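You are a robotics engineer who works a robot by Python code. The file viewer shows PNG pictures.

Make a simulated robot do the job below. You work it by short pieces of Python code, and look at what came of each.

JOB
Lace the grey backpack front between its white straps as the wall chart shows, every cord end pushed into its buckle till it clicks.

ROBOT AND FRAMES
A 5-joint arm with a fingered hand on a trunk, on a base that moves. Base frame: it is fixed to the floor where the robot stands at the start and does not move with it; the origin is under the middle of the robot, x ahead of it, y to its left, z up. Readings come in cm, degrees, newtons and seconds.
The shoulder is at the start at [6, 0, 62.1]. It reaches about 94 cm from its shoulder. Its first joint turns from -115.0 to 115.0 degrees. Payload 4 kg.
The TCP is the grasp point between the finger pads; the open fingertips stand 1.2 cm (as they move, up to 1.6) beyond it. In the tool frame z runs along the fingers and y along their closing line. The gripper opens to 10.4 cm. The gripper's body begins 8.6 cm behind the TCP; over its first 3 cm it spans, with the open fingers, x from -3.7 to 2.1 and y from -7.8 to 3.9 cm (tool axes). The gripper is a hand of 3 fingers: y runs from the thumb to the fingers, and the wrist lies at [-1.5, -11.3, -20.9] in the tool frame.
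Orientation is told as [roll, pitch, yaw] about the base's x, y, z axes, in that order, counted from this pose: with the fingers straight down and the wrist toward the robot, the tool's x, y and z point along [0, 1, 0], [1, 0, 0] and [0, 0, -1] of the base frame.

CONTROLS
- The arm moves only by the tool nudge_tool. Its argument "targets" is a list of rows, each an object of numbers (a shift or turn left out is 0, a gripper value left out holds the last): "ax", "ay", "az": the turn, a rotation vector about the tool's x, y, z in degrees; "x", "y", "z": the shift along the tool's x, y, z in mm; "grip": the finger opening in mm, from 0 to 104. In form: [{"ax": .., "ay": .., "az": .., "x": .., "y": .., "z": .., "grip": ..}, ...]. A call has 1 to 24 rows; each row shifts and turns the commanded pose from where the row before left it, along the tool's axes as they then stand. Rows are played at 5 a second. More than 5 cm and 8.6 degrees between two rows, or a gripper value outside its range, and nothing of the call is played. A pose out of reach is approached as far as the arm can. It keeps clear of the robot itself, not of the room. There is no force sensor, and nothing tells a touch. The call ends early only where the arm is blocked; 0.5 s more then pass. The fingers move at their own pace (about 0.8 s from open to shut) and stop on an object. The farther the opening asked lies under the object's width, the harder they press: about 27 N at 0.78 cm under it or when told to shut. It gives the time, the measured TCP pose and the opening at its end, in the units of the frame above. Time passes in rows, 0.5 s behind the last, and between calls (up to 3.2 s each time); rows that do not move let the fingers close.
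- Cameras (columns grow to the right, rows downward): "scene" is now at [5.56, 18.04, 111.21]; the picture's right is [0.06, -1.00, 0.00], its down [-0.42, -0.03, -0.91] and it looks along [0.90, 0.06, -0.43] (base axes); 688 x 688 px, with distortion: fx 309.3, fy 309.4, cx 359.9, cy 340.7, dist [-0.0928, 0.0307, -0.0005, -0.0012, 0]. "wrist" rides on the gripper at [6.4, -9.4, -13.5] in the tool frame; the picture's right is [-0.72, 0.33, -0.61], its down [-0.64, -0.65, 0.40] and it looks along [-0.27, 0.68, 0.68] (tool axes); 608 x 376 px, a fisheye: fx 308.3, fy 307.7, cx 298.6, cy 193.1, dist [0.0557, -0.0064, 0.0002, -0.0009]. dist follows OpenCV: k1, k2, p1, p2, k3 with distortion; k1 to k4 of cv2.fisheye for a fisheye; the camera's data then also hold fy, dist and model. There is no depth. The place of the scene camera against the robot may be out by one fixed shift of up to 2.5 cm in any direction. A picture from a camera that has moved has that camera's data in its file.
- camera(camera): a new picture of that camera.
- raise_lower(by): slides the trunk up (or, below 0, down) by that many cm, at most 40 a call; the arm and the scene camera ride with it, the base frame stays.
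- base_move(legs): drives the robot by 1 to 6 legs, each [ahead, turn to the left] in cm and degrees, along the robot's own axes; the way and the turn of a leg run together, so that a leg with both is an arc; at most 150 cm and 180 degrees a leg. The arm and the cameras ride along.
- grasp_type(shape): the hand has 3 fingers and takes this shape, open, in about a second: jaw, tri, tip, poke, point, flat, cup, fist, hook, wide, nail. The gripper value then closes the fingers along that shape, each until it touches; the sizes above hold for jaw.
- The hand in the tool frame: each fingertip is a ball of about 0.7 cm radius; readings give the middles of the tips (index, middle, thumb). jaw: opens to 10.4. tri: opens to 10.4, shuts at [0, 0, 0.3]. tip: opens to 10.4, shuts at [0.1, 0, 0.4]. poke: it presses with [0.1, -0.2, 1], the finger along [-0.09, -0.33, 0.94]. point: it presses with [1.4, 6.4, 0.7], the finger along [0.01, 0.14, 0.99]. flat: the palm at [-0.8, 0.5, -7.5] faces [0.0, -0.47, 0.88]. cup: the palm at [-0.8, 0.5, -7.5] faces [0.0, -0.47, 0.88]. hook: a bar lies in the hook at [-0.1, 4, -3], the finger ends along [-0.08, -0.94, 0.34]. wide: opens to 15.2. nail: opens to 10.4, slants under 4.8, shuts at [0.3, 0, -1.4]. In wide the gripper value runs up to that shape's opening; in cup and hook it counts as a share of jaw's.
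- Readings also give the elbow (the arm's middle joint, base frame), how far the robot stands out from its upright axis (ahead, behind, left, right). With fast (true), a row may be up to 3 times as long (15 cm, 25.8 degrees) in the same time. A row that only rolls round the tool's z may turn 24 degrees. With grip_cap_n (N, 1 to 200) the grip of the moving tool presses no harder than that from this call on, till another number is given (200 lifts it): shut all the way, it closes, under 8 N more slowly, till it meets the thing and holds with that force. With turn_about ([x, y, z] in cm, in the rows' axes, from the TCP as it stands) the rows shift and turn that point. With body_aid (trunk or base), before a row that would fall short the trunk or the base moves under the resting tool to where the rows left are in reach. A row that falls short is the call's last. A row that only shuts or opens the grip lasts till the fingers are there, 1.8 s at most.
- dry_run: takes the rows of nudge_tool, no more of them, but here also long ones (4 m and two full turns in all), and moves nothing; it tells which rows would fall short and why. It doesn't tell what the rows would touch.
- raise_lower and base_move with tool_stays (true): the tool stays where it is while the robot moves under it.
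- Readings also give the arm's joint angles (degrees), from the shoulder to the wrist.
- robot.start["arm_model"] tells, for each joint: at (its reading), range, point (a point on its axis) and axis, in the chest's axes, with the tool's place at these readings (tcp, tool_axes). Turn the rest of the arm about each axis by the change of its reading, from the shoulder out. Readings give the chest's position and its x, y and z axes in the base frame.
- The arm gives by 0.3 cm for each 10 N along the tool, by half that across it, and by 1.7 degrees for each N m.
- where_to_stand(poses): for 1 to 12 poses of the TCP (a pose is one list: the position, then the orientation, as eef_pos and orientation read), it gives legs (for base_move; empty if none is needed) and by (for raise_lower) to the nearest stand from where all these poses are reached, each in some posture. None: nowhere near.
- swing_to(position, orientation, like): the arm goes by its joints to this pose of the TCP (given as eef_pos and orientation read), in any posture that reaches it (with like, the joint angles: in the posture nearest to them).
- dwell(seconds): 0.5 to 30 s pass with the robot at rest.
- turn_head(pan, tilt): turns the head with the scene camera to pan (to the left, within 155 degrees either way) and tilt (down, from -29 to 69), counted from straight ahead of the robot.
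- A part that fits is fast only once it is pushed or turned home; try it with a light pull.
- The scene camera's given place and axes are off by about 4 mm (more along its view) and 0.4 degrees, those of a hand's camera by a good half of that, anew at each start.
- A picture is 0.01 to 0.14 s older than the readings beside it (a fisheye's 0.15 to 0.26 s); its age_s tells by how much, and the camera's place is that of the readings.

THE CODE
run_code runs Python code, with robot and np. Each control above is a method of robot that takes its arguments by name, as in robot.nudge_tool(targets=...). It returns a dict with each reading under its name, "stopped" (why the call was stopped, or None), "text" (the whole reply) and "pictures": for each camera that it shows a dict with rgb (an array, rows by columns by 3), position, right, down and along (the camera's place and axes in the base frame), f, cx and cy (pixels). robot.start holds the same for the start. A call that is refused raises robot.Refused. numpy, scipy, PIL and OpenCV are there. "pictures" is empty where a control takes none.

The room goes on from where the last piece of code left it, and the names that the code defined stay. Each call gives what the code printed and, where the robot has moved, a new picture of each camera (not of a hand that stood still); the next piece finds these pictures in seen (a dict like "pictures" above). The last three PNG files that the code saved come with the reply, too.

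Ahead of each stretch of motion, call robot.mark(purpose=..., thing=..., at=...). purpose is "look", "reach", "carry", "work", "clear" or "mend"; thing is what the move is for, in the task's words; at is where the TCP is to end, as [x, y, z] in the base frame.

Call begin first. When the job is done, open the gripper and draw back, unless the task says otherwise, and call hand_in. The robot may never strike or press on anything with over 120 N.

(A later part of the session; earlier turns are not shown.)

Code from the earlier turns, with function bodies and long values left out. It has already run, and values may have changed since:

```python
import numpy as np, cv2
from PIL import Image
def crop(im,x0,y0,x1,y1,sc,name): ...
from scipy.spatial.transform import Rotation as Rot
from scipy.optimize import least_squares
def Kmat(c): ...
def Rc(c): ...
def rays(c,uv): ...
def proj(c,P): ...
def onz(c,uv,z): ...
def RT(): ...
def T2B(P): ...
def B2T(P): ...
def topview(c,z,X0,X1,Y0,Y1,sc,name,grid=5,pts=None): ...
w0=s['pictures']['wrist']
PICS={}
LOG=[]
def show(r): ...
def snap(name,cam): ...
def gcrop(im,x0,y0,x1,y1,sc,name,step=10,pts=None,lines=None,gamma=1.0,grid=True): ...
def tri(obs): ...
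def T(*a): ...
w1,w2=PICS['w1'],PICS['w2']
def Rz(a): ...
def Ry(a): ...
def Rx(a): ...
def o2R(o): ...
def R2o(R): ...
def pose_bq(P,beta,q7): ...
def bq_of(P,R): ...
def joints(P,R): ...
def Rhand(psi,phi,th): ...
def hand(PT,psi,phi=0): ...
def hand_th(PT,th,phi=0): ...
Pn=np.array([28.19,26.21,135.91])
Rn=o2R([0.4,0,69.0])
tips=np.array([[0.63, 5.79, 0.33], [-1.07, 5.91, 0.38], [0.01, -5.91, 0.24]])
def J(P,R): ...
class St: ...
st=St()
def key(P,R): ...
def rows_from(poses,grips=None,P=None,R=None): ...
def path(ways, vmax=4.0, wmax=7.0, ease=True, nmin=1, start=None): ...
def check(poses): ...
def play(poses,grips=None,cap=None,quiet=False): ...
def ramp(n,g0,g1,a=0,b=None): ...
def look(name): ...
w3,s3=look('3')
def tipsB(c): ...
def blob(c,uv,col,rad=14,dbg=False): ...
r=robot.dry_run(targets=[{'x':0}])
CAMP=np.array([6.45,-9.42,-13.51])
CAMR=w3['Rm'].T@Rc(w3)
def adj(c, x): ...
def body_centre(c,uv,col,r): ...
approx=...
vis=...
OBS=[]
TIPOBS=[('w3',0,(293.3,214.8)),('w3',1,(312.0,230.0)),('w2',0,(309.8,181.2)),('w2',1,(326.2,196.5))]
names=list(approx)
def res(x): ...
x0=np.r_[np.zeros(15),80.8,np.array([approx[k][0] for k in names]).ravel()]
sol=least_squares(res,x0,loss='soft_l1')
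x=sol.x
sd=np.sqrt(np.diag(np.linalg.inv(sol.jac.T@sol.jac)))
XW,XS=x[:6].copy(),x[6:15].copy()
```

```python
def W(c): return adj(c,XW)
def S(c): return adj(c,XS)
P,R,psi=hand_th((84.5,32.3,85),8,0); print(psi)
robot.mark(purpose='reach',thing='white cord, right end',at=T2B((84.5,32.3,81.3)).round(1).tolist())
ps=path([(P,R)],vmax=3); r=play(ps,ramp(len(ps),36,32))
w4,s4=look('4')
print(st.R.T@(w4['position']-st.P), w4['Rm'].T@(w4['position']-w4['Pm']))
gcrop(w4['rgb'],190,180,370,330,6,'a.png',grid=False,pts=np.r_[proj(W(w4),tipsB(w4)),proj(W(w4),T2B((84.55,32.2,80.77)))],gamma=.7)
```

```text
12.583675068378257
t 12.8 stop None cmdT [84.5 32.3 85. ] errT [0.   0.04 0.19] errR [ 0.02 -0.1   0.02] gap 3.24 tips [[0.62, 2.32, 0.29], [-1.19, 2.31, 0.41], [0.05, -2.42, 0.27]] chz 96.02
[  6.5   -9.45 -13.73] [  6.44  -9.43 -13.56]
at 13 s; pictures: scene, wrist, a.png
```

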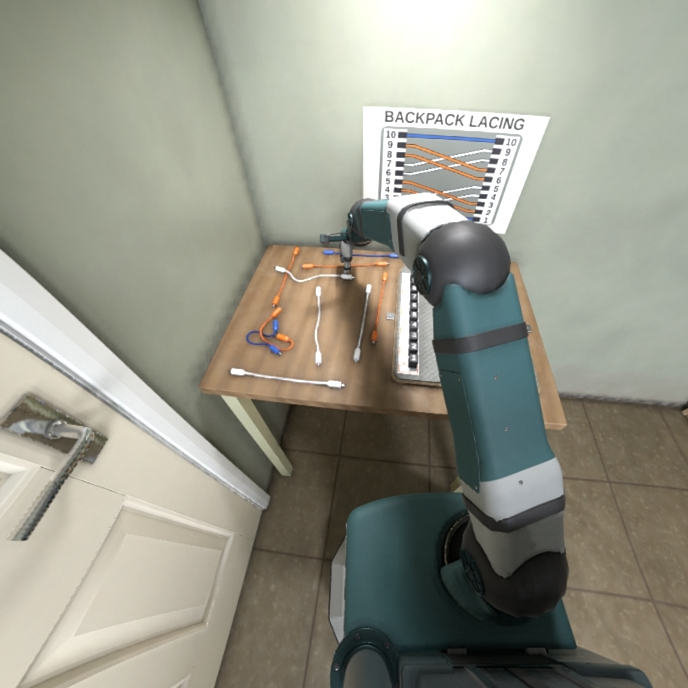

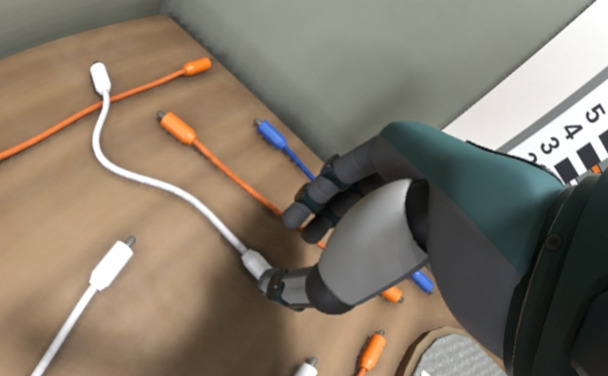

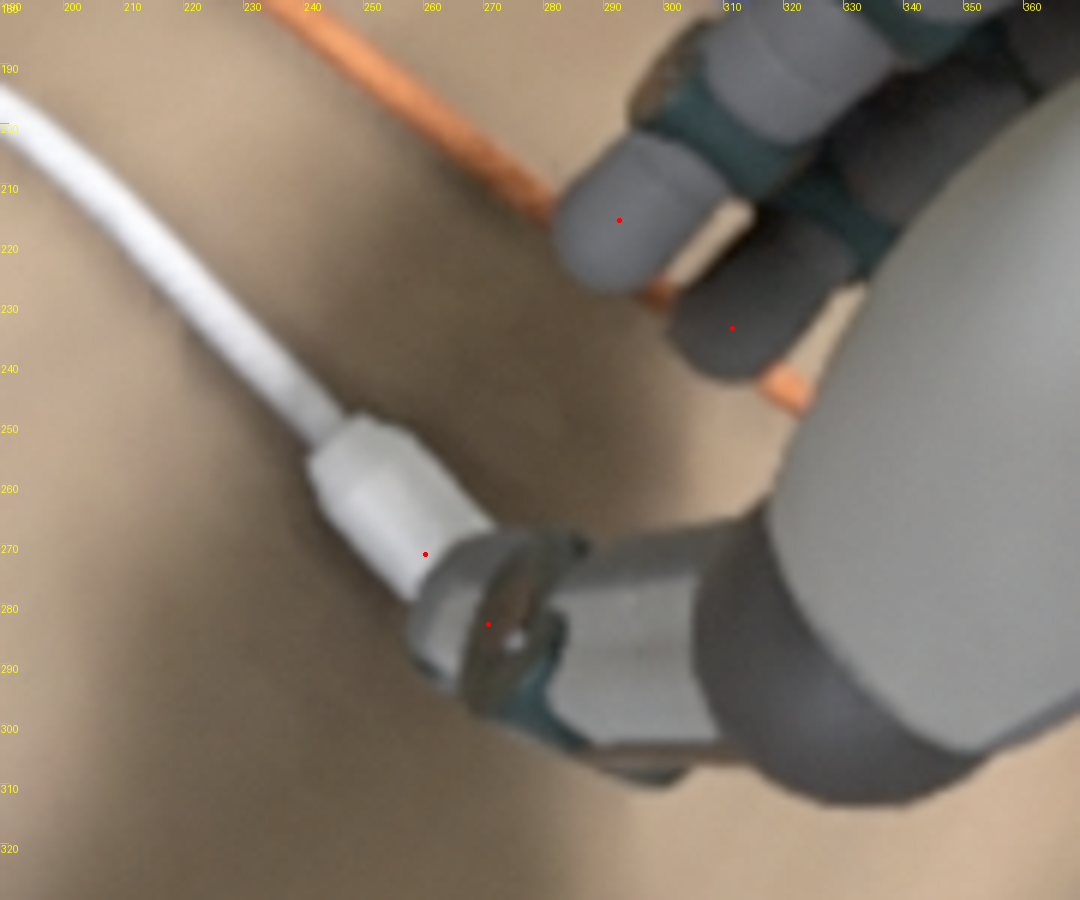

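```python
from scipy.spatial import ConvexHull
from scipy.ndimage import map_coordinates, gaussian_filter
PL=dict(r=0.72,L1=2.5,L=3.1,r2=0.5,pr=0.25,pl=0.8)
ANG=np.linspace(0,2*np.pi,40,endpoint=False)
def axv(yaw,pit=0): # pin direction from table-frame yaw and pitch (up positive)
    return T2B([np.cos(np.radians(yaw))*np.cos(np.radians(pit)),np.sin(np.radians(yaw))*np.cos(np.radians(pit)),np.sin(np.radians(pit))])
def rings(F,a,prof):
    e1=np.cross(a,[0.01,0.02,1]); e1/=np.linalg.norm(e1); e2=np.cross(a,e1)
    return np.vstack([F+a*s_+r_*(np.cos(ANG)[:,None]*e1+np.sin(ANG)[:,None]*e2) for s_,r_ in prof])
def plug_parts(F,a,p=None):
    p=p or PL   # F: centre of the front face
    return [rings(F,a,[(0,p['r']),(-p['L1'],p['r']),(-p['L'],p['r2'])]),rings(F,a,[(0,p['pr']),(p['pl']-.1,p['pr']),(p['pl'],p['pr']*.6)])]
def hull_samples(c,Pts,step=1.2):
    uv=proj(c,Pts); h=ConvexHull(uv).vertices; out=[]
    acc=0
    for i,j in zip(h,np.roll(h,-1)):
        L=np.linalg.norm(uv[j]-uv[i]); 
        if L<1e-6: continue
        t=(uv[j]-uv[i])/L; n=np.array([t[1],-t[0]])
        while acc<L:
            out.append((i,j,acc/L,n[0],n[1])); acc+=step
        acc-=L
    return np.array(out)
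def samp_uv(c,Pts,sm):
    i=sm[:,0].astype(int); j=sm[:,1].astype(int); f=sm[:,2:3]
    return proj(c,Pts[i]*(1-f)+Pts[j]*f)
def outline(c,parts):
    o=[]
    for Pts in parts:
        uv=proj(c,Pts); h=ConvexHull(uv).vertices; o.append(uv[np.r_[h,h[0]]].tolist())
    return o
def lin(c):
    if 'lin' not in c: c['lin']=(c['rgb']/255.).astype(np.float32)
    return c['lin']
def edge_search(c,uv,n,rng):
    ts=np.arange(-rng-1,rng+1.01,.25); pts=uv[:,None,:]+ts[None,:,None]*n[:,None,:]; im=lin(c)
    prof=np.stack([map_coordinates(im[...,k],[pts[...,1],pts[...,0]],order=1,mode='nearest') for k in range(3)],-1)
    prof=gaussian_filter(prof,(0.7,2,0),mode='nearest'); g=np.linalg.norm(np.gradient(prof,axis=1),axis=2)*4
    gw=g*np.exp(-.5*(ts/(rng*1.2))**2); gw[:,:4]=0; gw[:,-4:]=0
    ismax=np.zeros_like(g,bool); ismax[:,1:-1]=(g[:,1:-1]>=g[:,:-2])&(g[:,1:-1]>=g[:,2:]); gw*=ismax
    k=gw.argmax(1); ii=np.arange(len(k)); k=np.clip(k,1,len(ts)-2)
    a,b,cc=g[ii,k-1],g[ii,k],g[ii,k+1]; d=np.clip(.5*(a-cc)/np.minimum(a-2*b+cc,-1e-9),-1,1)
    return uv+(ts[k]+.25*d)[:,None]*n, np.where(gw.max(1)>0,b,0)
def inpoly(uv,poly): 
    poly=np.array(poly,np.float32); return np.array([cv2.pointPolygonTest(poly,(float(a),float(b)),True) for a,b in uv])
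def fit(cams,model,x0,prior=None,masks=None,iters=(4,3,2,1.5,1.5),camfn=None,skip=None,verbose=True):
    # model(x) -> list of convex point sets; cams: list of pictures; masks: per picture polygons to leave out
    x=np.array(x0,float)
    for rng in iters:
        D=[]; parts=model(x)
        for ci,c0_ in enumerate(cams):
            c=camfn(c0_,x) if camfn else c0_; ol=outline(c,parts)
            for pi,Pts in enumerate(parts):
                if skip and skip(ci,pi): continue
                sm=hull_samples(c,Pts); uv=samp_uv(c,Pts,sm); H,Wd=c['rgb'].shape[:2]
                ok=(uv[:,0]>3)&(uv[:,0]<Wd-4)&(uv[:,1]>3)&(uv[:,1]<H-4)
                if not ok.any(): continue
                for pj,o in enumerate(ol):
                    if pj!=pi and len(parts[pj])>=len(Pts) and np.linalg.norm(np.mean(o,0)-uv.mean(0))<60: ok&=inpoly(uv,o)<-.7
                for m in (masks[ci] if masks else []): ok&=inpoly(uv,m)<-1.5
                if ok.sum()<2: continue
                sm,uv=sm[ok],uv[ok]; e,g=edge_search(c0_,uv,sm[:,3:5],rng); w=np.clip(g/0.06,0,1)
                D.append((ci,pi,sm,e,w))
        def rf(x):
            parts=model(x); cs=[camfn(c,x) if camfn else c for c in cams]
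            o=[((samp_uv(cs[ci],parts[pi],sm)-e)*sm[:,3:5]).sum(1)*w/.5 for ci,pi,sm,e,w in D]
            o=np.concatenate(o); o=np.sign(o)*np.sqrt(np.log1p(o*o))*.6
            return np.r_[o,prior(x)] if prior else o
        so=least_squares(rf,x,x_scale='jac',max_nfev=25); x=so.x
    sd=np.sqrt(np.diag(np.linalg.pinv(so.jac.T@so.jac)))
    if verbose: print('fit',x,'sd',sd,'n',len(so.fun),'rms',round(float(np.sqrt(np.mean(so.fun**2))/.6*.5),2))
    return x
def toolcam(c):
    cc=dict(c); cc['position']=CAMP; cc['right'],cc['down'],cc['along']=CAMR.T; return adj(cc,XW)
def handmask(c):
    t=toolcam(c); tp=c['tips']; u=proj(t,tp); circ=np.c_[np.cos(ANG),np.sin(ANG)]
    def hl(p): p=np.vstack(p); return p[ConvexHull(p).vertices]
    du=u[2]-[270,283]
    return [hl([u[2]+14.5*circ,u[2]+[12,3]+20*circ,np.array([[297,310]])+du*.7,[[330,285]]+28*circ]),
            hl([[[318,262],[335,228],[370,195],[410,178],[608,170],[608,376],[480,376],[425,270],[345,312],[320,310]]]),
            hl([u[0]+11*circ,u[0]+[14,-20]+15*circ,[[345,170]]+20*circ]),hl([u[1]+11*circ,u[1]+[14,-20]+15*circ,[[360,195]]+20*circ]),
            hl([[[340,152],[390,121],[560,170],[608,170],[608,376],[500,376],[400,200]]])]
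# two wrist views of five plugs: common size and height
PN=['WcF','ObL','BaL','OcF','WdR']; init=[(78.8,39.3,13),(87.9,45.7,95),(95.4,40.9,88),(96.3,49.7,0),(84.5,30.7,-92)]
def mdl(x):
    p=dict(r=x[1],L1=x[2],L=x[3],r2=x[4],pr=x[5],pl=x[6]); o=[]
    for i in range(len(PN)):
        X,Y,a=x[7+3*i:10+3*i]; o+=plug_parts(T2B([X,Y,x[0]]),axv(a),p)
    return o
xp=fit([W(w3),W(w4)],mdl,np.r_[80.77,.72,2.5,3.1,.5,.25,.8,np.ravel(init)],masks=[handmask(w3),handmask(w4)])
gcrop(w4['rgb'],80,100,320,310,4.5,'a.png',grid=False,lines=outline(W(w4),mdl(xp))+[(np.r_[m,m[:1]].tolist(),(255,0,0,120)) for m in handmask(w4)],step=20)
gcrop(w3['rgb'],80,110,320,330,4.5,'b.png',grid=False,lines=outline(W(w3),mdl(xp)),step=20)
```

```text
fit [ 81.75   0.59   2.29   2.81   0.38   0.12   0.65  78.62  39.13  11.96  87.23  45.4  100.56  94.45  40.83  93.26  95.21  49.26   1.14  83.99  30.77 -94.5 ] sd [0.06 0.   0.04 0.02 0.02 0.01 0.03 0.02 0.02 0.34 0.04 0.04 0.6  0.06 0.03 0.97 0.07 0.05 1.05 0.03 0.03 0.88] n 752 rms 0.34
at 13 s; pictures: a.png, b.png
```

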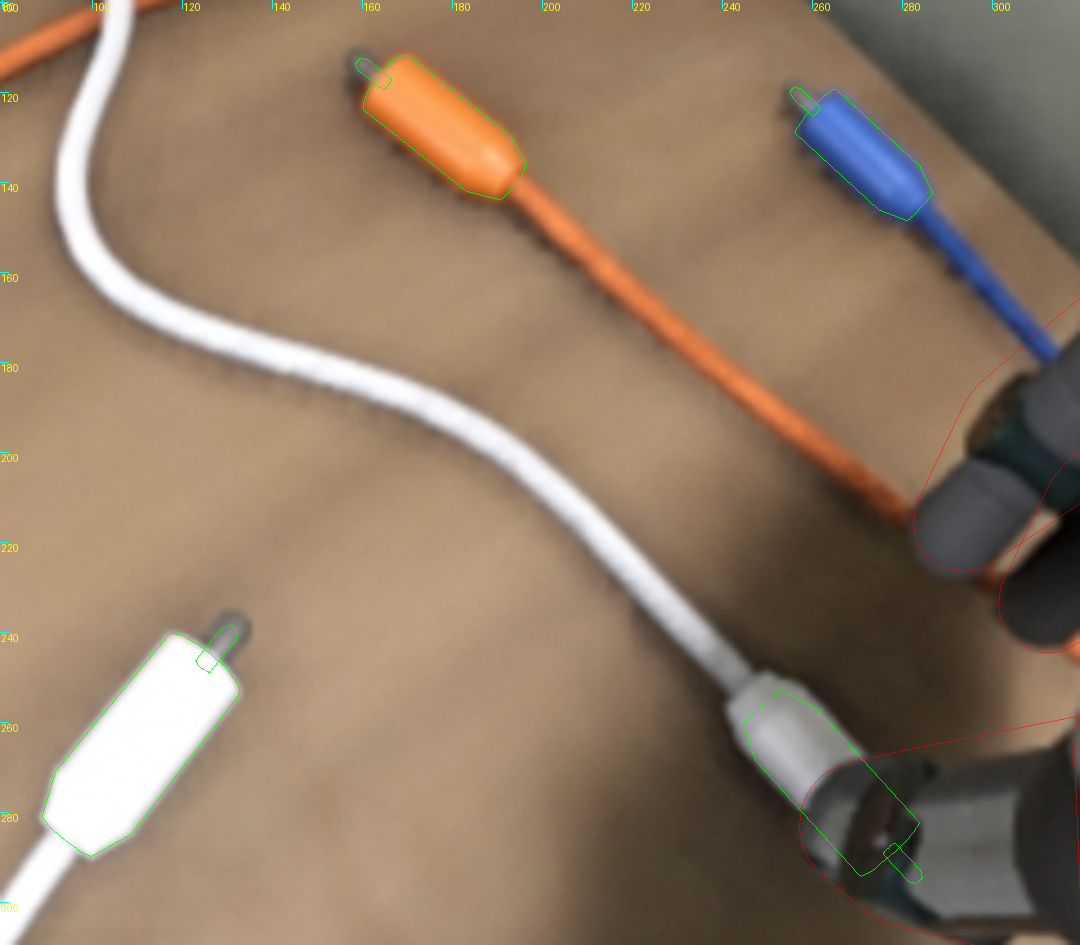

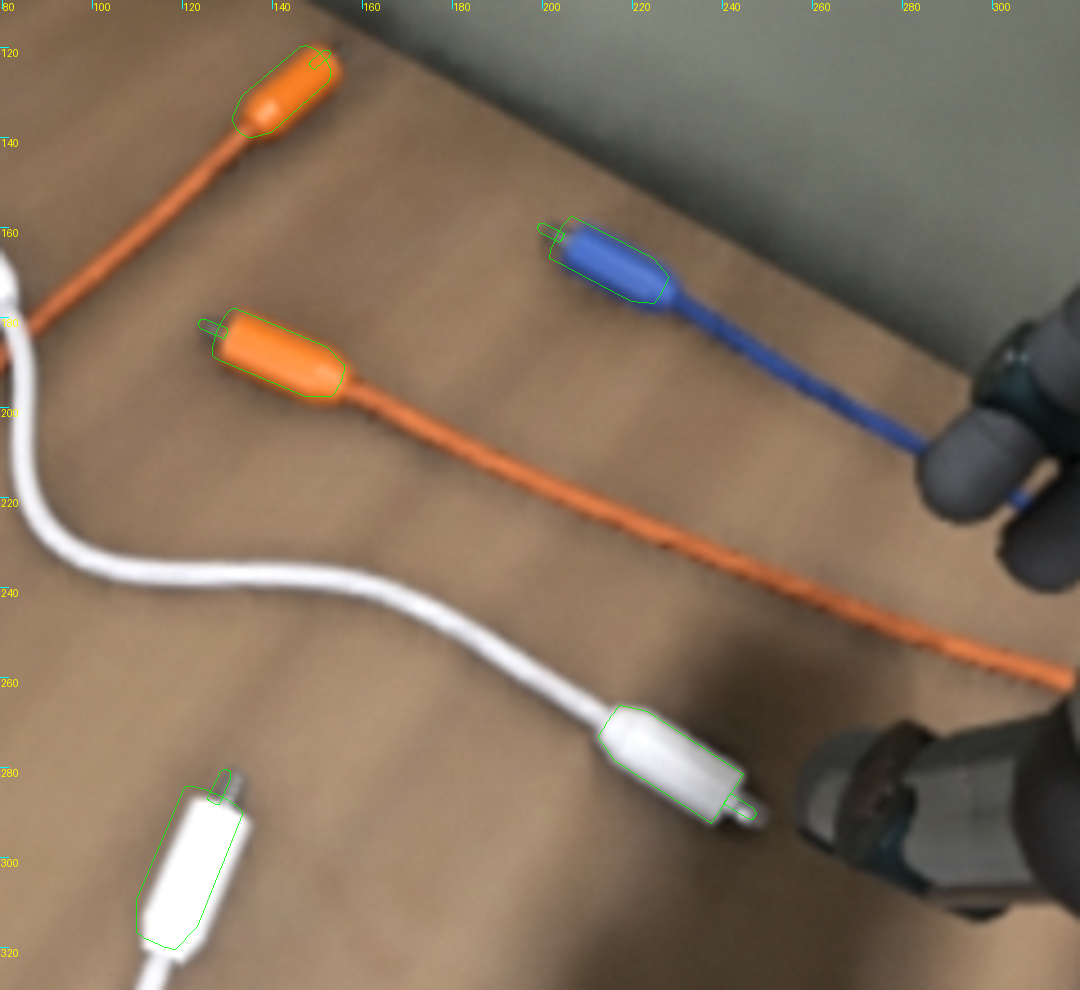

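```python
sw=seen['wrist']; print(sw['position'],w4['position'],sw['age_s'],w4['age_s'])
w4b,s4b=look('4b'); print(w4b['position'],w4b['along'],w4['along'])
def flow(a,b,boxes):
    A=cv2.cvtColor(a['rgb'],cv2.COLOR_RGB2GRAY); B=cv2.cvtColor(b['rgb'],cv2.COLOR_RGB2GRAY)
    p=np.array(boxes,np.float32).reshape(-1,1,2); q,_,_=cv2.calcOpticalFlowPyrLK(A,B,p,None,winSize=(31,31)); return (q-p).reshape(-1,2)
bx=[(110,262),(177,128),(272,134),(375,350),(198,66),(292,218)]
print(flow(w4,sw,bx)); print(flow(w4b,sw,bx))
```

```text
[77.83 25.75 99.5 ] [77.83 25.75 99.5 ] 0.171 0.171
[77.83 25.75 99.5 ] [ 0.7  -0.1  -0.71] [ 0.7  -0.1  -0.71]
[[ 6.59 -8.08]
 [-0.07 -0.01]
 [ 0.11  0.11]
 [-0.05 -0.1 ]
 [ 0.09 -0.02]
 [-0.06  0.12]]
[[-105.11  139.35]
 [   0.16    0.03]
 [  -0.13   -0.15]
 [   0.1     0.08]
 [  -0.16    0.06]
 [   0.11   -0.23]]
at 13 s; pictures: none, as the robot has not moved
```

```python
for k,p in zip(names,x[16:].reshape(-1,2)): approx[k]=(tuple(p),approx[k][1])
vis['w4']=['WdL','WcF','ObL','BaL','OcF']
for k,uv in zip(vis['w4'],[(99,77),(110,263),(177,128),(272,134),(197,66)]):
    P=T2B([*approx[k][0],80.8]); r_=0.62*309/np.linalg.norm(P-w4['position']); b=body_centre(w4,uv,approx[k][1],r_); print(k,b,proj(W(w4),P)[0],proj(W(cmdcam(w4)),P)[0] if 'cmdcam' in globals() else ''); OBS.append(('w4',k,b))
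TIPOBS+=[('w4',0,(291.5,217.0)),('w4',1,(311.0,232.0))]
WN=['w0','w2','w3','w4']
def res(x):
    xw,xs,z=x[:6],x[6:15],x[15]; nz=x[16:16+6*len(WN)].reshape(-1,6); pts=x[16+6*len(WN):].reshape(-1,2); out=[]
    C={pn:adj(PICS[pn],xw+nz[WN.index(pn)] if pn[0]=='w' else xs) for pn in list(vis)+['s3']}
    for pn,k,b in OBS:
        P=T2B([*pts[names.index(k)],z+(0.15 if k=='WdL' else 0)]); out+=list((proj(C[pn],P)[0]-b)/(0.6 if pn in('w3','w4') else .35))
    for pn,i,b in TIPOBS:
        c=PICS[pn]; cc=dict(c); cc['position']=CAMP; cc['right'],cc['down'],cc['along']=CAMR.T
        out+=list((proj(adj(cc,xw),c['tips'][i])[0]-b)/1.)
    out+=list((proj(C['s3'],tipsB(w3)[2])[0]-(350.3,251.7))/.6)
    out+=list(xw/np.array([.2,.2,.3,.25,.25,.25]))+list(xs/np.array([.3,.3,.5,.4,.4,.4,1.2,1.2,1.2]))+list((nz/np.array([.08,.08,.08,.1,.1,.1])).ravel())
    return np.array(out)
x0=np.r_[XW,XS,80.8,np.zeros(6*len(WN)),np.array([approx[k][0] for k in names]).ravel()]
sol=least_squares(res,x0,loss='soft_l1'); x=sol.x; sd=np.sqrt(np.diag(np.linalg.inv(sol.jac.T@sol.jac)))
print('wrist',x[:6],sd[:6]); print('scene',x[6:15],sd[6:15]); print('z',x[15],sd[15]); print(np.std(sol.fun)); NZ=x[16:40].reshape(-1,6); print(NZ)
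for k,p in zip(names,x[40:].reshape(-1,2)): print(k,p,end='; ')
for c in (w3,w4):
    cp=c['Pc']+c['Rc']@CAMP; print('cmd-given in cam axes',Rc(c).T@(cp-c['position']),Rot.from_matrix(Rc(c).T@c['Rc']@CAMR).as_rotvec(degrees=True))
```

```text
WdL [100.31  78.1 ] [100.05  81.5 ] 
WcF [109.95 265.67] [110.41 269.43] 
ObL [178.74 128.36] [180.11 132.47] 
BaL [272.12 134.92] [273.03 138.22] 
OcF [200.09  64.61] [196.9   68.66] 
wrist [-0.15  0.17 -0.32 -0.17  0.11 -0.18] [0.06 0.07 0.25 0.16 0.15 0.15]
scene [-0.02  0.11  0.38  0.03 -0.2   0.07  1.17  0.56 -0.81] [0.29 0.28 0.25 0.13 0.12 0.14 0.28 0.33 0.29]
z 80.78581451449745 0.2406316141848769
0.7218643226979814
[[ 0.01 -0.02  0.01  0.03  0.02 -0.03]
 [ 0.02  0.01 -0.   -0.02  0.05  0.  ]
 [ 0.   -0.07 -0.04  0.06 -0.01  0.01]
 [ 0.01  0.13  0.02 -0.12  0.01 -0.01]]
WdR [84.66 32.25]; WdL [85.64 52.08]; WcF [77.42 38.91]; WbF [80.09 25.33]; ObL [88.17 44.29]; BaL [95.51 39.43]; OcF [95.1  49.78]; WaL [49.66 51.81]; WaR [49.2  29.64]; WcN [55.86 34.53]; WbN [58.03 25.73]; OaN [63.79 22.18]; BaR [96.17 19.08]; ObR [91.61 22.8 ]; cmd-given in cam axes [-0.11 -0.11  0.11] [ 0.09  0.05 -0.13]
cmd-given in cam axes [-0.09  0.1   0.18] [-0.22 -0.1  -0.07]
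at 13 s; pictures: none, as the robot has not moved
```

```python
def cmdcam(c):
    if 'Pc' not in c: return c
    d=dict(c); d['position']=c['Pc']+c['Rc']@CAMP; d['right'],d['down'],d['along']=(c['Rc']@CAMR).T; return d
def W(c): return adj(cmdcam(c),XW)
def tipsB(c): return c['Pc']+c['tips']@c['Rc'].T
_save={k:PICS[k] for k in('w3','w4')}
for k in _save: PICS[k]=cmdcam(PICS[k])
sol=least_squares(res,x0,loss='soft_l1'); x=sol.x; sd=np.sqrt(np.diag(np.linalg.inv(sol.jac.T@sol.jac)))
print('wrist',x[:6],sd[:6]); print('scene',x[6:15],sd[6:15]); print('z',x[15],sd[15]); print(np.std(sol.fun)); NZ=x[16:40].reshape(-1,6); print(NZ)
for k,p in zip(names,x[40:].reshape(-1,2)): print(k,p,end='; '); approx[k]=(tuple(p),approx[k][1])
XW,XS=x[:6].copy(),x[6:15].copy()
xp=fit([W(w3),W(w4)],mdl,np.r_[80.77,.65,2.4,3.0,.42,.22,.8,np.ravel(init)],masks=[handmask(w3),handmask(w4)],iters=(4,4,3,3,2,1.5),prior=lambda x:[(x[5]-.23)/.005])
gcrop(w4['rgb'],80,100,320,310,4.5,'a.png',grid=False,lines=outline(W(w4),mdl(xp)),step=20)
gcrop(w3['rgb'],80,110,320,330,4.5,'b.png',grid=False,lines=outline(W(w3),mdl(xp)),step=20)
r=robot.dry_run(targets=[{'x':0}]); print(r['text'], st.P+w4['tips']@st.R.T)
```

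```text
wrist [-0.13  0.17 -0.27 -0.16  0.06 -0.16] [0.06 0.07 0.24 0.16 0.14 0.15]
scene [-0.02  0.12  0.33  0.   -0.18  0.04  1.32  0.64 -0.98] [0.29 0.28 0.25 0.13 0.12 0.14 0.27 0.33 0.29]
z 80.58411865866721 0.2400053220710765
0.7069243751434863
[[-0.   -0.02  0.01  0.04 -0.   -0.02]
 [ 0.02  0.01  0.   -0.02  0.05 -0.  ]
 [ 0.    0.01 -0.03 -0.01 -0.01 -0.  ]
 [ 0.04 -0.02  0.01 -0.02  0.02  0.01]]
WdR [84.79 32.32]; WdL [85.74 52.16]; WcF [77.53 38.98]; WbF [80.21 25.39]; ObL [88.27 44.36]; BaL [95.62 39.51]; OcF [95.2  49.86]; WaL [49.74 51.9 ]; WaR [49.31 29.72]; WcN [55.97 34.6 ]; WbN [58.15 25.8 ]; OaN [63.92 22.25]; BaR [96.31 19.14]; ObR [91.74 22.87]; fit [ 79.91   0.64   2.46   2.99   0.42   0.23   0.95  79.08  39.46  12.55  88.46  46.25  99.45  96.23  41.22  92.03  97.08  50.37   0.46  84.99  30.79 -93.6 ] sd [0.06 0.   0.05 0.02 0.02 0.   0.02 0.02 0.02 0.33 0.04 0.04 0.58 0.07 0.03 0.91 0.07 0.06 1.04 0.03 0.02 0.57] n 793 rms 0.35
every row is in reach
fingertips at the last pose, as now bent (base frame): [[90.0, 23.1, 84.8], [90.1, 21.4, 84.6], [85.3, 22.0, 84.8]] [[89.93 23.11 84.8 ]
 [90.1  21.34 84.43]
 [85.28 22.06 84.74]]
at 13 s; pictures: scene, wrist, a.png, b.png
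```

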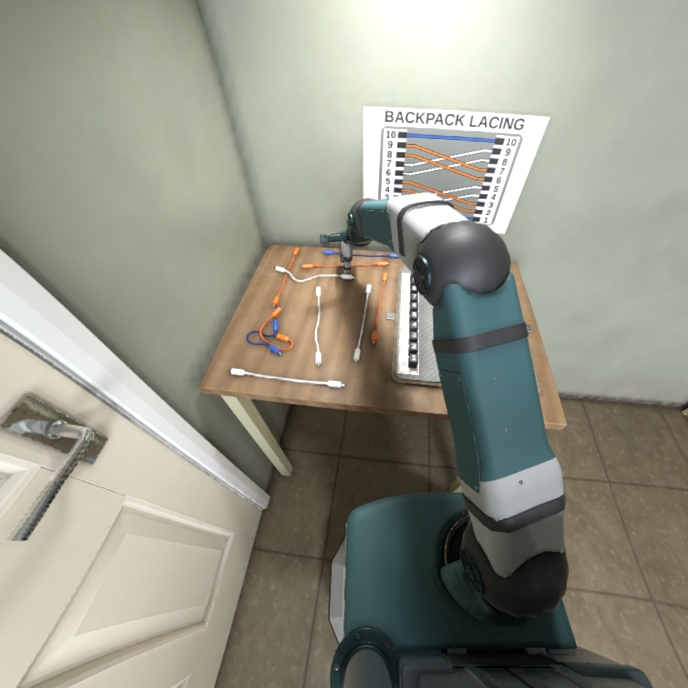

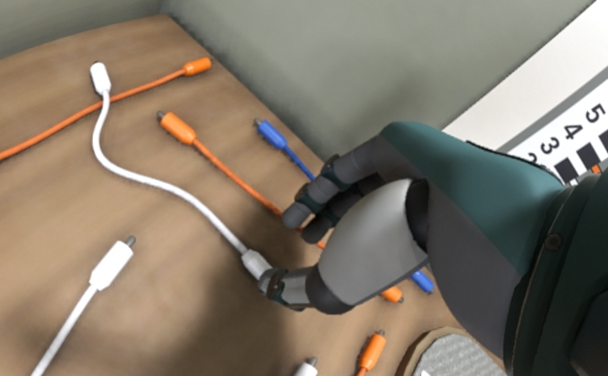

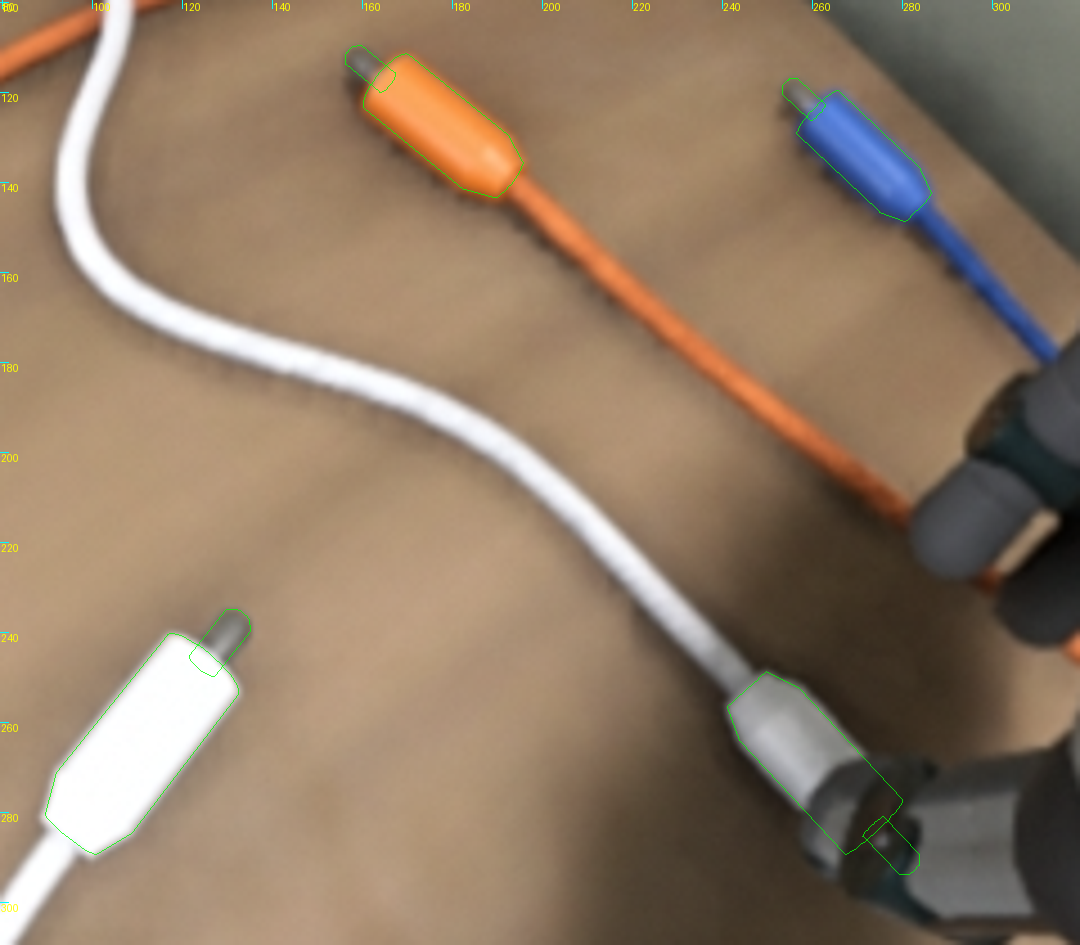

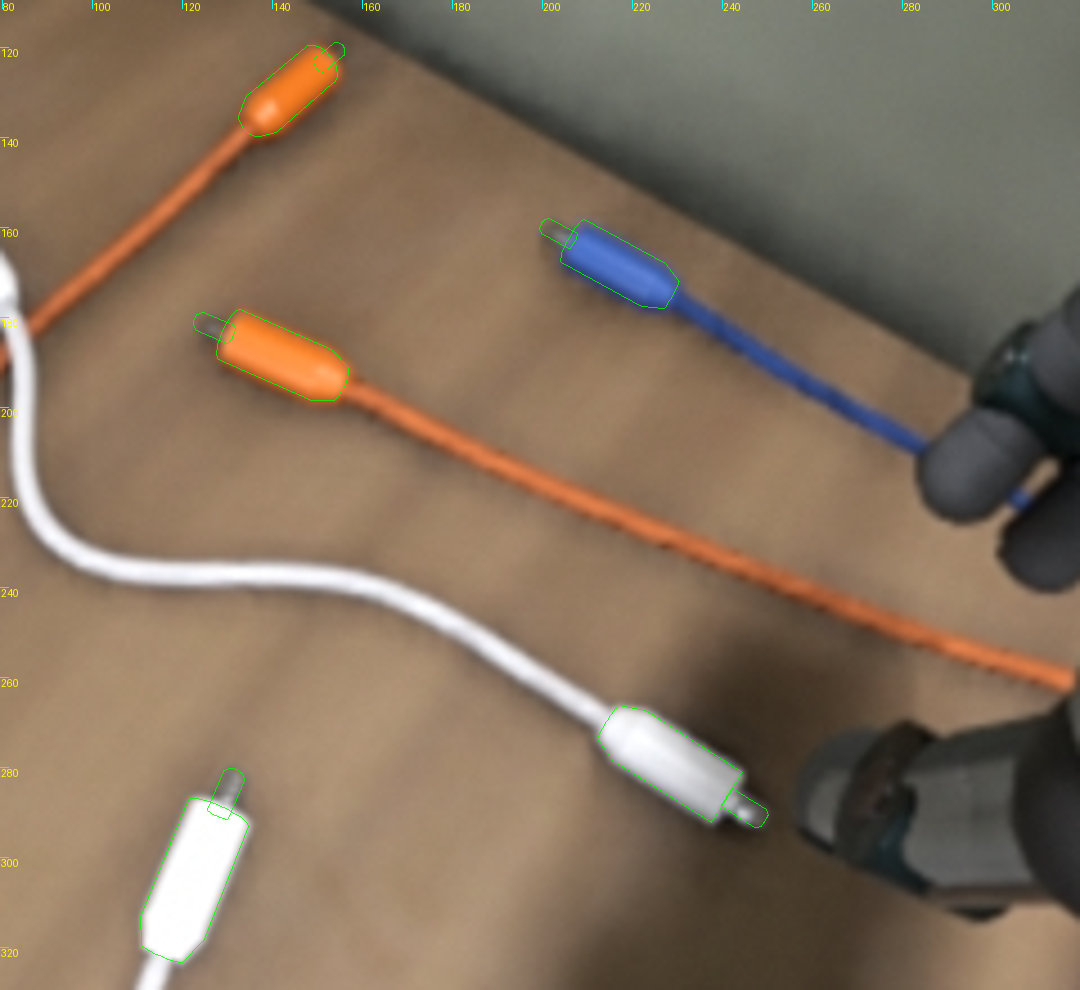

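```python
P,R,psi=hand_th((84.85,32.3,81.2),8,0)
ps=path([(P,R)],vmax=2); r=play(ps)
w5,s5=look('5')
xp=fit([W(w3),W(w4),W(w5)],mdl,np.r_[80.4,.63,2.4,3.0,.42,.22,.9,[78.95,39.35,12.5,88.15,45.95,99,95.75,41.1,92,96.6,50.1,0.5,84.85,30.8,-93.6]],masks=[handmask(w3),handmask(w4),handmask(w5)],iters=(4,4,3,3,2,1.5),prior=lambda x:[(x[5]-.23)/.005])
gcrop(w5['rgb'],80,70,340,300,4,'a.png',grid=False,lines=outline(W(w5),mdl(xp)),step=20)
```

```text
t 13.8 stop None cmdT [84.85 32.3  81.2 ] errT [0.07 0.19 0.23] errR [-0.05 -0.22  0.03] gap 3.26 tips [[0.62, 2.32, 0.29], [-1.19, 2.31, 0.41], [0.05, -2.42, 0.27]] chz 96.02
fit [ 79.15   0.66   2.54   3.07   0.46   0.23   0.96  79.26  39.6   11.59  88.93  46.57  99.24  97.    41.43  94.04  97.96  50.86   1.6   85.32  30.68 -94.35] sd [0.04 0.   0.04 0.02 0.02 0.   0.02 0.02 0.01 0.25 0.03 0.03 0.54 0.05 0.03 0.81 0.06 0.04 0.9  0.02 0.02 0.57] n 1273 rms 0.46
at 14 s; pictures: scene, wrist, a.png
```

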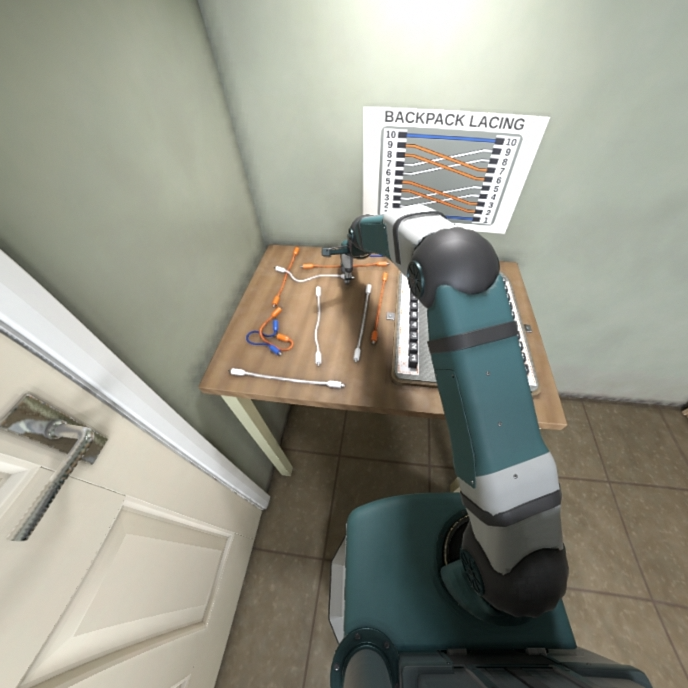

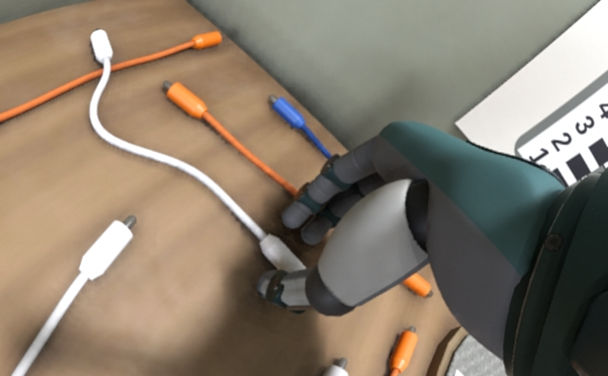

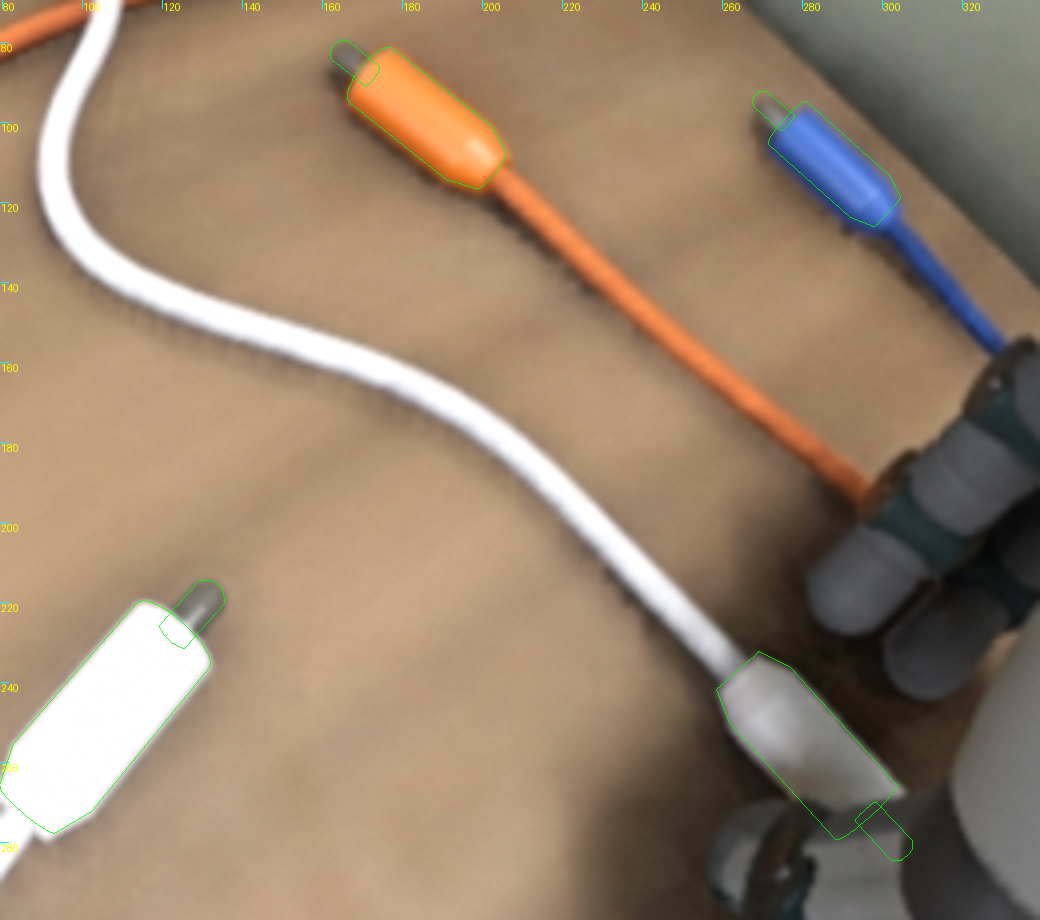

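```python
def avg(name,cam,n=6):
    c=PICS[name]; a=[c['rgb'].astype(float)]+[robot.camera(camera=cam)['pictures'][cam]['rgb'].astype(float) for _ in range(n-1)]
    print('diff',np.abs(a[0]-a[1]).mean()); c['rgb']=np.mean(a,0).round().astype(np.uint8); c.pop('lin',None); return c
avg('s5','scene',3)
ims=[gcrop(c['rgb'],334,y0,364,y0+40,13,None,grid=False,pts=proj(S(c),tipsB(c)),gamma=.7,step=5) for c,y0 in((s3,228),(s4,250),(s5,255))]
Image.fromarray(np.hstack([np.array(i) for i in ims])).save('a.png')
for l in LOG: print(l['q'],l['chest'])
print(proj(S(s5),T2B([[84.85,32.3,80.5]])))
```

```text
diff 0.8260243431133947
[-14.4, 32.5, 0.0, 79.9, 0.0, 27.5, 27.0] [13.79, 0.01, 96.02]
[-16.3, 43.2, 0.0, 73.5, 0.0, 25.4, 13.2] [13.81, 0.01, 96.02]
[-16.2, 46.5, 0.0, 74.1, 0.0, 21.6, 13.1] [13.83, 0.01, 96.02]
[[345.94 276.  ]]
at 14 s; pictures: a.png
```

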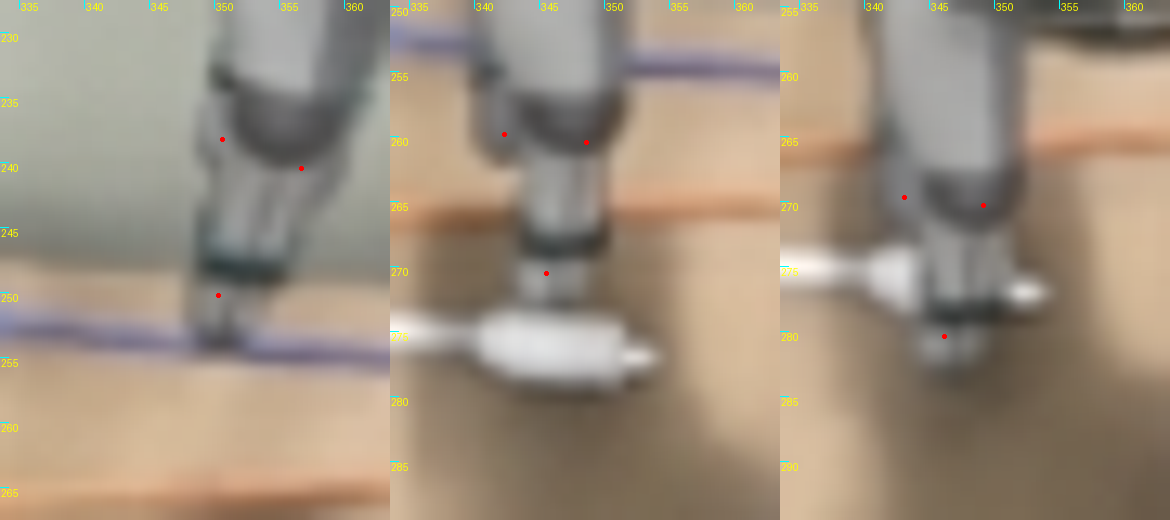

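```python
vis['w5']=['WdL','WcF','ObL','BaL','OcF']
for k,uv in zip(vis['w5'],[(101,45),(106,249),(186,99),(288,112),(207,40)]):
    P=T2B([*approx[k][0],80.8]); r_=0.62*309/np.linalg.norm(P-w5['position']); b=body_centre(w5,uv,approx[k][1],r_); print(k,b,proj(W(w5),P)[0]); OBS.append(('w5',k,b))
def midcam(c,f=.4):
    if 'Pc' not in c: return c
    d=dict(c); P=c['Pc']*(1-f)+c['Pm']*f; R=Rot.from_rotvec(f*Rot.from_matrix(c['Rm']@c['Rc'].T).as_rotvec()).as_matrix()@c['Rc']
    d['position']=P+R@CAMP; d['right'],d['down'],d['along']=(R@CAMR).T; return d
WN=['w0','w2','w3','w4','w5']
ST=[('s3',2,(350.2,251.6)),('s4',2,(346.0,270.8)),('s5',2,(346.5,280.8)),('s4',0,(342.2,259.9))]
def res(x,f=.4):
    xw,xs,z=x[:6],x[6:15],x[15]; nz=x[16:16+6*len(WN)].reshape(-1,6); pts=x[16+6*len(WN):].reshape(-1,2); out=[]
    C={pn:(adj(midcam(PICS[pn],f),xw+nz[WN.index(pn)]) if pn[0]=='w' else adj(PICS[pn],xs)) for pn in list(vis)+['s3','s4','s5']}
    for pn,k,b in OBS:
        P=T2B([*pts[names.index(k)],z+(0.15 if k=='WdL' else 0)]); out+=list((proj(C[pn],P)[0]-b)/(0.6 if pn in('w3','w4','w5') else .35))
    for pn,i,b in TIPOBS:
        c=PICS[pn]; cc=dict(c); cc['position']=CAMP; cc['right'],cc['down'],cc['along']=CAMR.T
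        out+=list((proj(adj(cc,xw),c['tips'][i])[0]-b)/1.)
    for pn,i,b in ST:
        c=PICS[pn]; out+=list((proj(C[pn],tipsB(c)[i]+f*(c['Pm']-c['Pc']))[0]-b)/.5)
    out+=list(xw/np.array([.2,.2,.3,.25,.25,.25]))+list(xs/np.array([.3,.3,.5,.4,.4,.4,1.2,1.2,1.2]))+list((nz/np.array([.08,.08,.08,.1,.1,.1])).ravel())
    return np.array(out)
x0=np.r_[XW,XS,80.8,np.zeros(6*len(WN)),np.array([approx[k][0] for k in names]).ravel()]
for f in (0,1,.5):
    sol=least_squares(res,x0,loss='soft_l1',args=(f,)); x=sol.x; sd=np.sqrt(np.diag(np.linalg.inv(sol.jac.T@sol.jac)))
    print(f,'cost',sol.cost,'wrist',x[:6]); print('scene',x[6:15]); print('z',x[15],sd[15],'WdR',x[46:48]); NZ=x[16:46].reshape(-1,6); print(NZ[2:])
```

```text
WdL [101.23  45.73] [101.08  39.75]
WcF [104.61 250.13] [104.6  245.43]
ObL [184.15  98.2 ] [190.01  94.  ]
BaL [288.78 112.92] [292.56 107.22]
OcF [210.37  38.4 ] [208.81  32.92]
0 cost 46.412189329942635 wrist [-0.13  0.19 -0.39 -0.08  0.06 -0.09]
scene [-0.02  0.1   0.25 -0.02 -0.18  0.06  1.35  0.66 -0.98]
z 80.5738699062002 0.20754053289551902 WdR [84.77 32.34]
[[-0.    0.03 -0.01 -0.03  0.   -0.  ]
 [ 0.02 -0.01  0.06 -0.04  0.02  0.01]
 [ 0.11 -0.15 -0.11  0.12  0.01  0.  ]]
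1 cost 48.13500042786758 wrist [-0.16  0.21 -0.51  0.    0.13 -0.1 ]
scene [-0.02  0.1   0.31  0.01 -0.21  0.06  1.21  0.65 -0.77]
z 80.83059349214079 0.2177948463975573 WdR [84.65 32.35]
[[-0.04 -0.1  -0.02  0.06 -0.03  0.02]
 [ 0.01  0.02  0.07 -0.08  0.02  0.01]
 [ 0.15  0.   -0.1   0.04  0.01 -0.01]]
0.5 cost 46.18691215749153 wrist [-0.14  0.2  -0.47 -0.03  0.09 -0.09]
scene [-0.02  0.1   0.28 -0.01 -0.2   0.06  1.26  0.65 -0.86]
z 80.71658110150922 0.2119048558040175 WdR [84.69 32.34]
[[-0.02 -0.02 -0.01  0.01 -0.01  0.01]
 [ 0.02  0.02  0.06 -0.06  0.02  0.01]
 [ 0.13 -0.06 -0.11  0.08  0.01 -0.  ]]
at 14 s; pictures: none, as the robot has not moved
```

```python
XW,XS=x[:6].copy(),x[6:15].copy()
for k,p in zip(names,x[46:].reshape(-1,2)): approx[k]=(tuple(p),approx[k][1])
PL.update(r=.62,L1=2.42,L=2.93,r2=.42,pr=.22,pl=.9)
def grip(g,cap=None):
    return play([(st.P,st.R)],[g],cap=cap)
r=grip(0,cap=25)
w6,s6=look('6')
gcrop(w6['rgb'],230,190,350,310,9,'a.png',grid=False,pts=proj(W(w6),tipsB(w6)),gamma=.7)
```

```text
t 15.3 stop None cmdT [84.85 32.3  81.2 ] errT [0.07 0.01 0.3 ] errR [-0.05 -0.22  0.03] gap 0.8 tips [[0.68, 1.02, 0.25], [-1.09, 0.96, 0.37], [0.02, -1.04, 0.18]] chz 96.02
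at 15 s; pictures: scene, wrist, a.png
```

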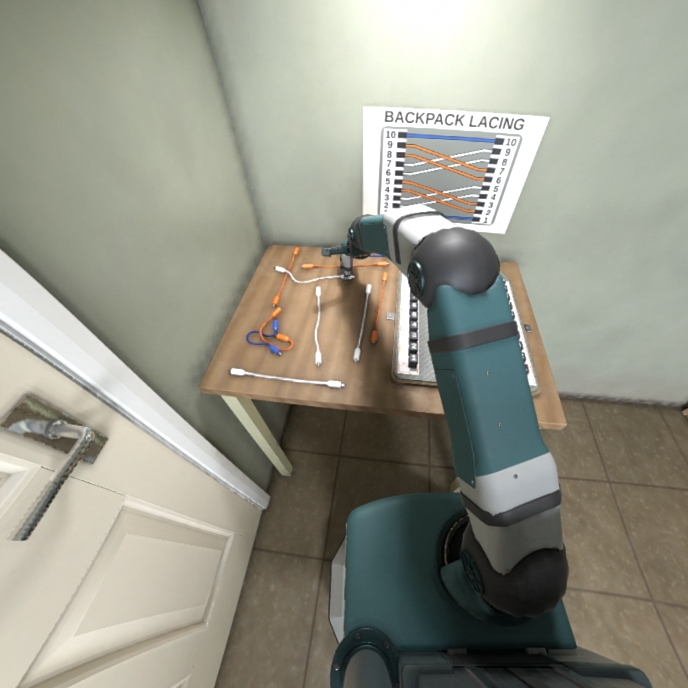

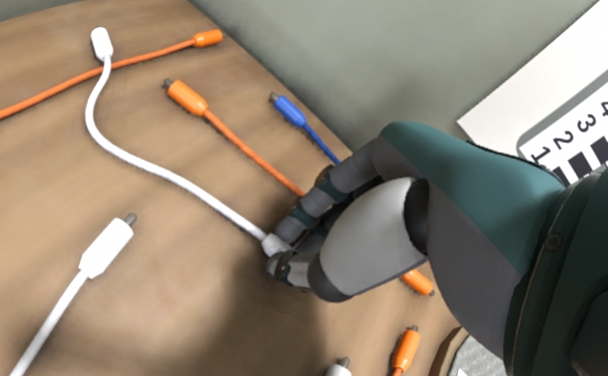

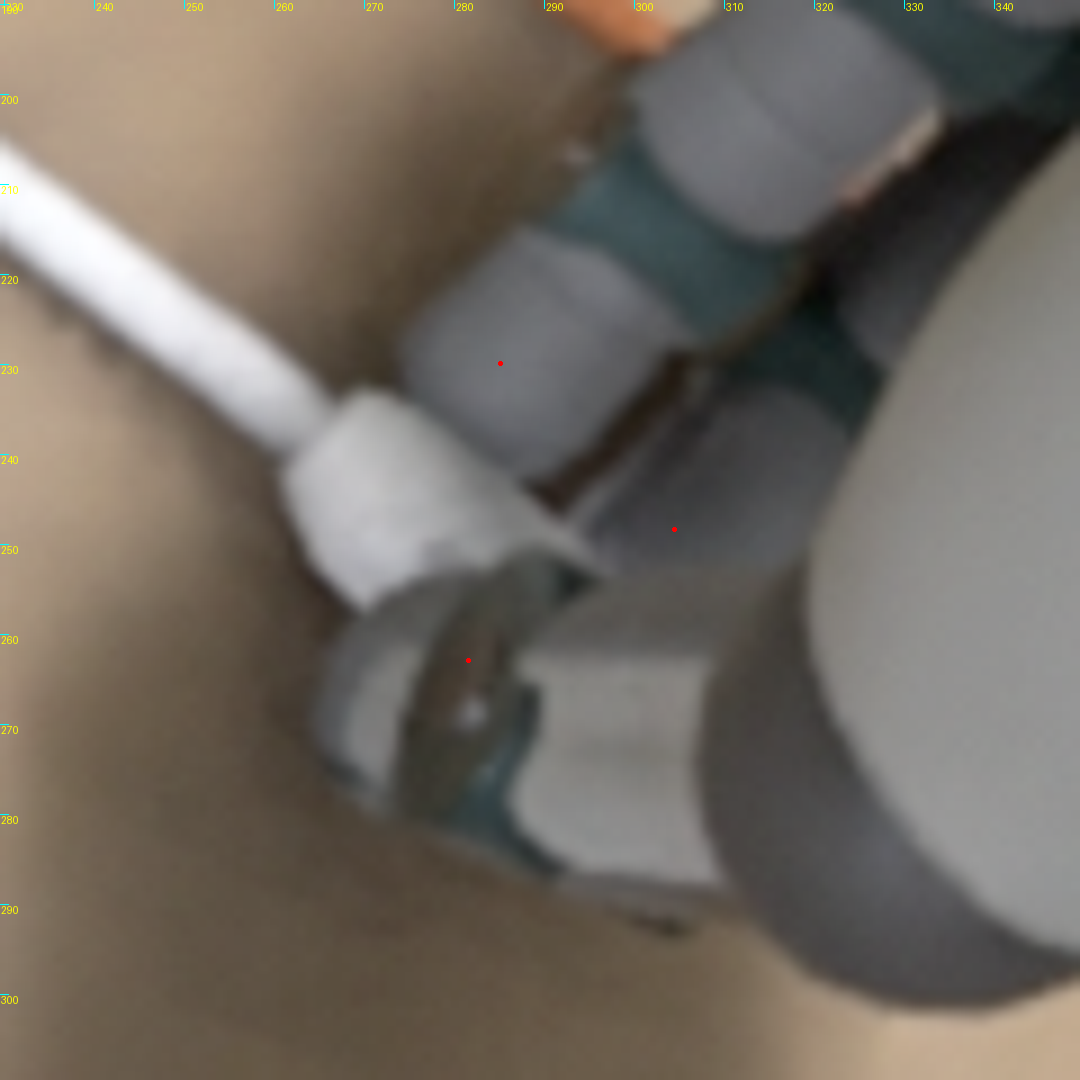

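```python
def thumbmask(c):
    # outline of the shut thumb in the wrist picture
    t=toolcam(c); du=proj(t,c['tips'][2])[0]-[281.6,263]
    return np.array([[263.5,268],[266,260],[272,255],[280,252.5],[288,250],[296,252.5],[320,251],[345,210],[410,178],[608,170],[608,376],[480,376],[425,270],[340,303],[310,293],[290,288],[270,279]])+du
def inhand(c,side,x0=None,name='a.png',y0=0.,ysd=.03,extra=None):
    # side +1: pin along tool +x.  x: centre of the body (x,y,z), yaw, pitch (pin toward tool +z)
    t=toolcam(c)
    def m(x):
        a=np.array([side*np.cos(np.radians(x[3]))*np.cos(np.radians(x[4])),np.sin(np.radians(x[3]))*np.cos(np.radians(x[4])),np.sin(np.radians(x[4]))])
        return plug_parts(x[:3]+a*PL['L']/2,a)
    x0=np.array([0,0,.5,0,0.]) if x0 is None else np.array(x0,float)
    xx=fit([t],m,x0,prior=lambda x:[(x[1]-y0)/ysd,(x[3]-x0[3])/3,(x[4]-x0[4])/10]+(extra(x) if extra else []),masks=[[thumbmask(c)]],iters=(5,4,3,2,1.5))
    if name: gcrop(c['rgb'],220,190,350,310,8,name,grid=False,lines=outline(t,m(xx)),pts=proj(t,c['tips']),gamma=.7)
    return xx
h6=inhand(w6,-1,[0,0,.5,0,-8])
print('plug centre T',B2T(st.P+st.R@h6[:3]))
```

```text
fit [-0.22 -0.    0.88 -1.34 -2.45] sd [0.03 0.03 0.05 2.64 3.91] n 53 rms 0.35
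plug centre T [84.87 32.21 80.3 ]
at 15 s; pictures: a.png
```

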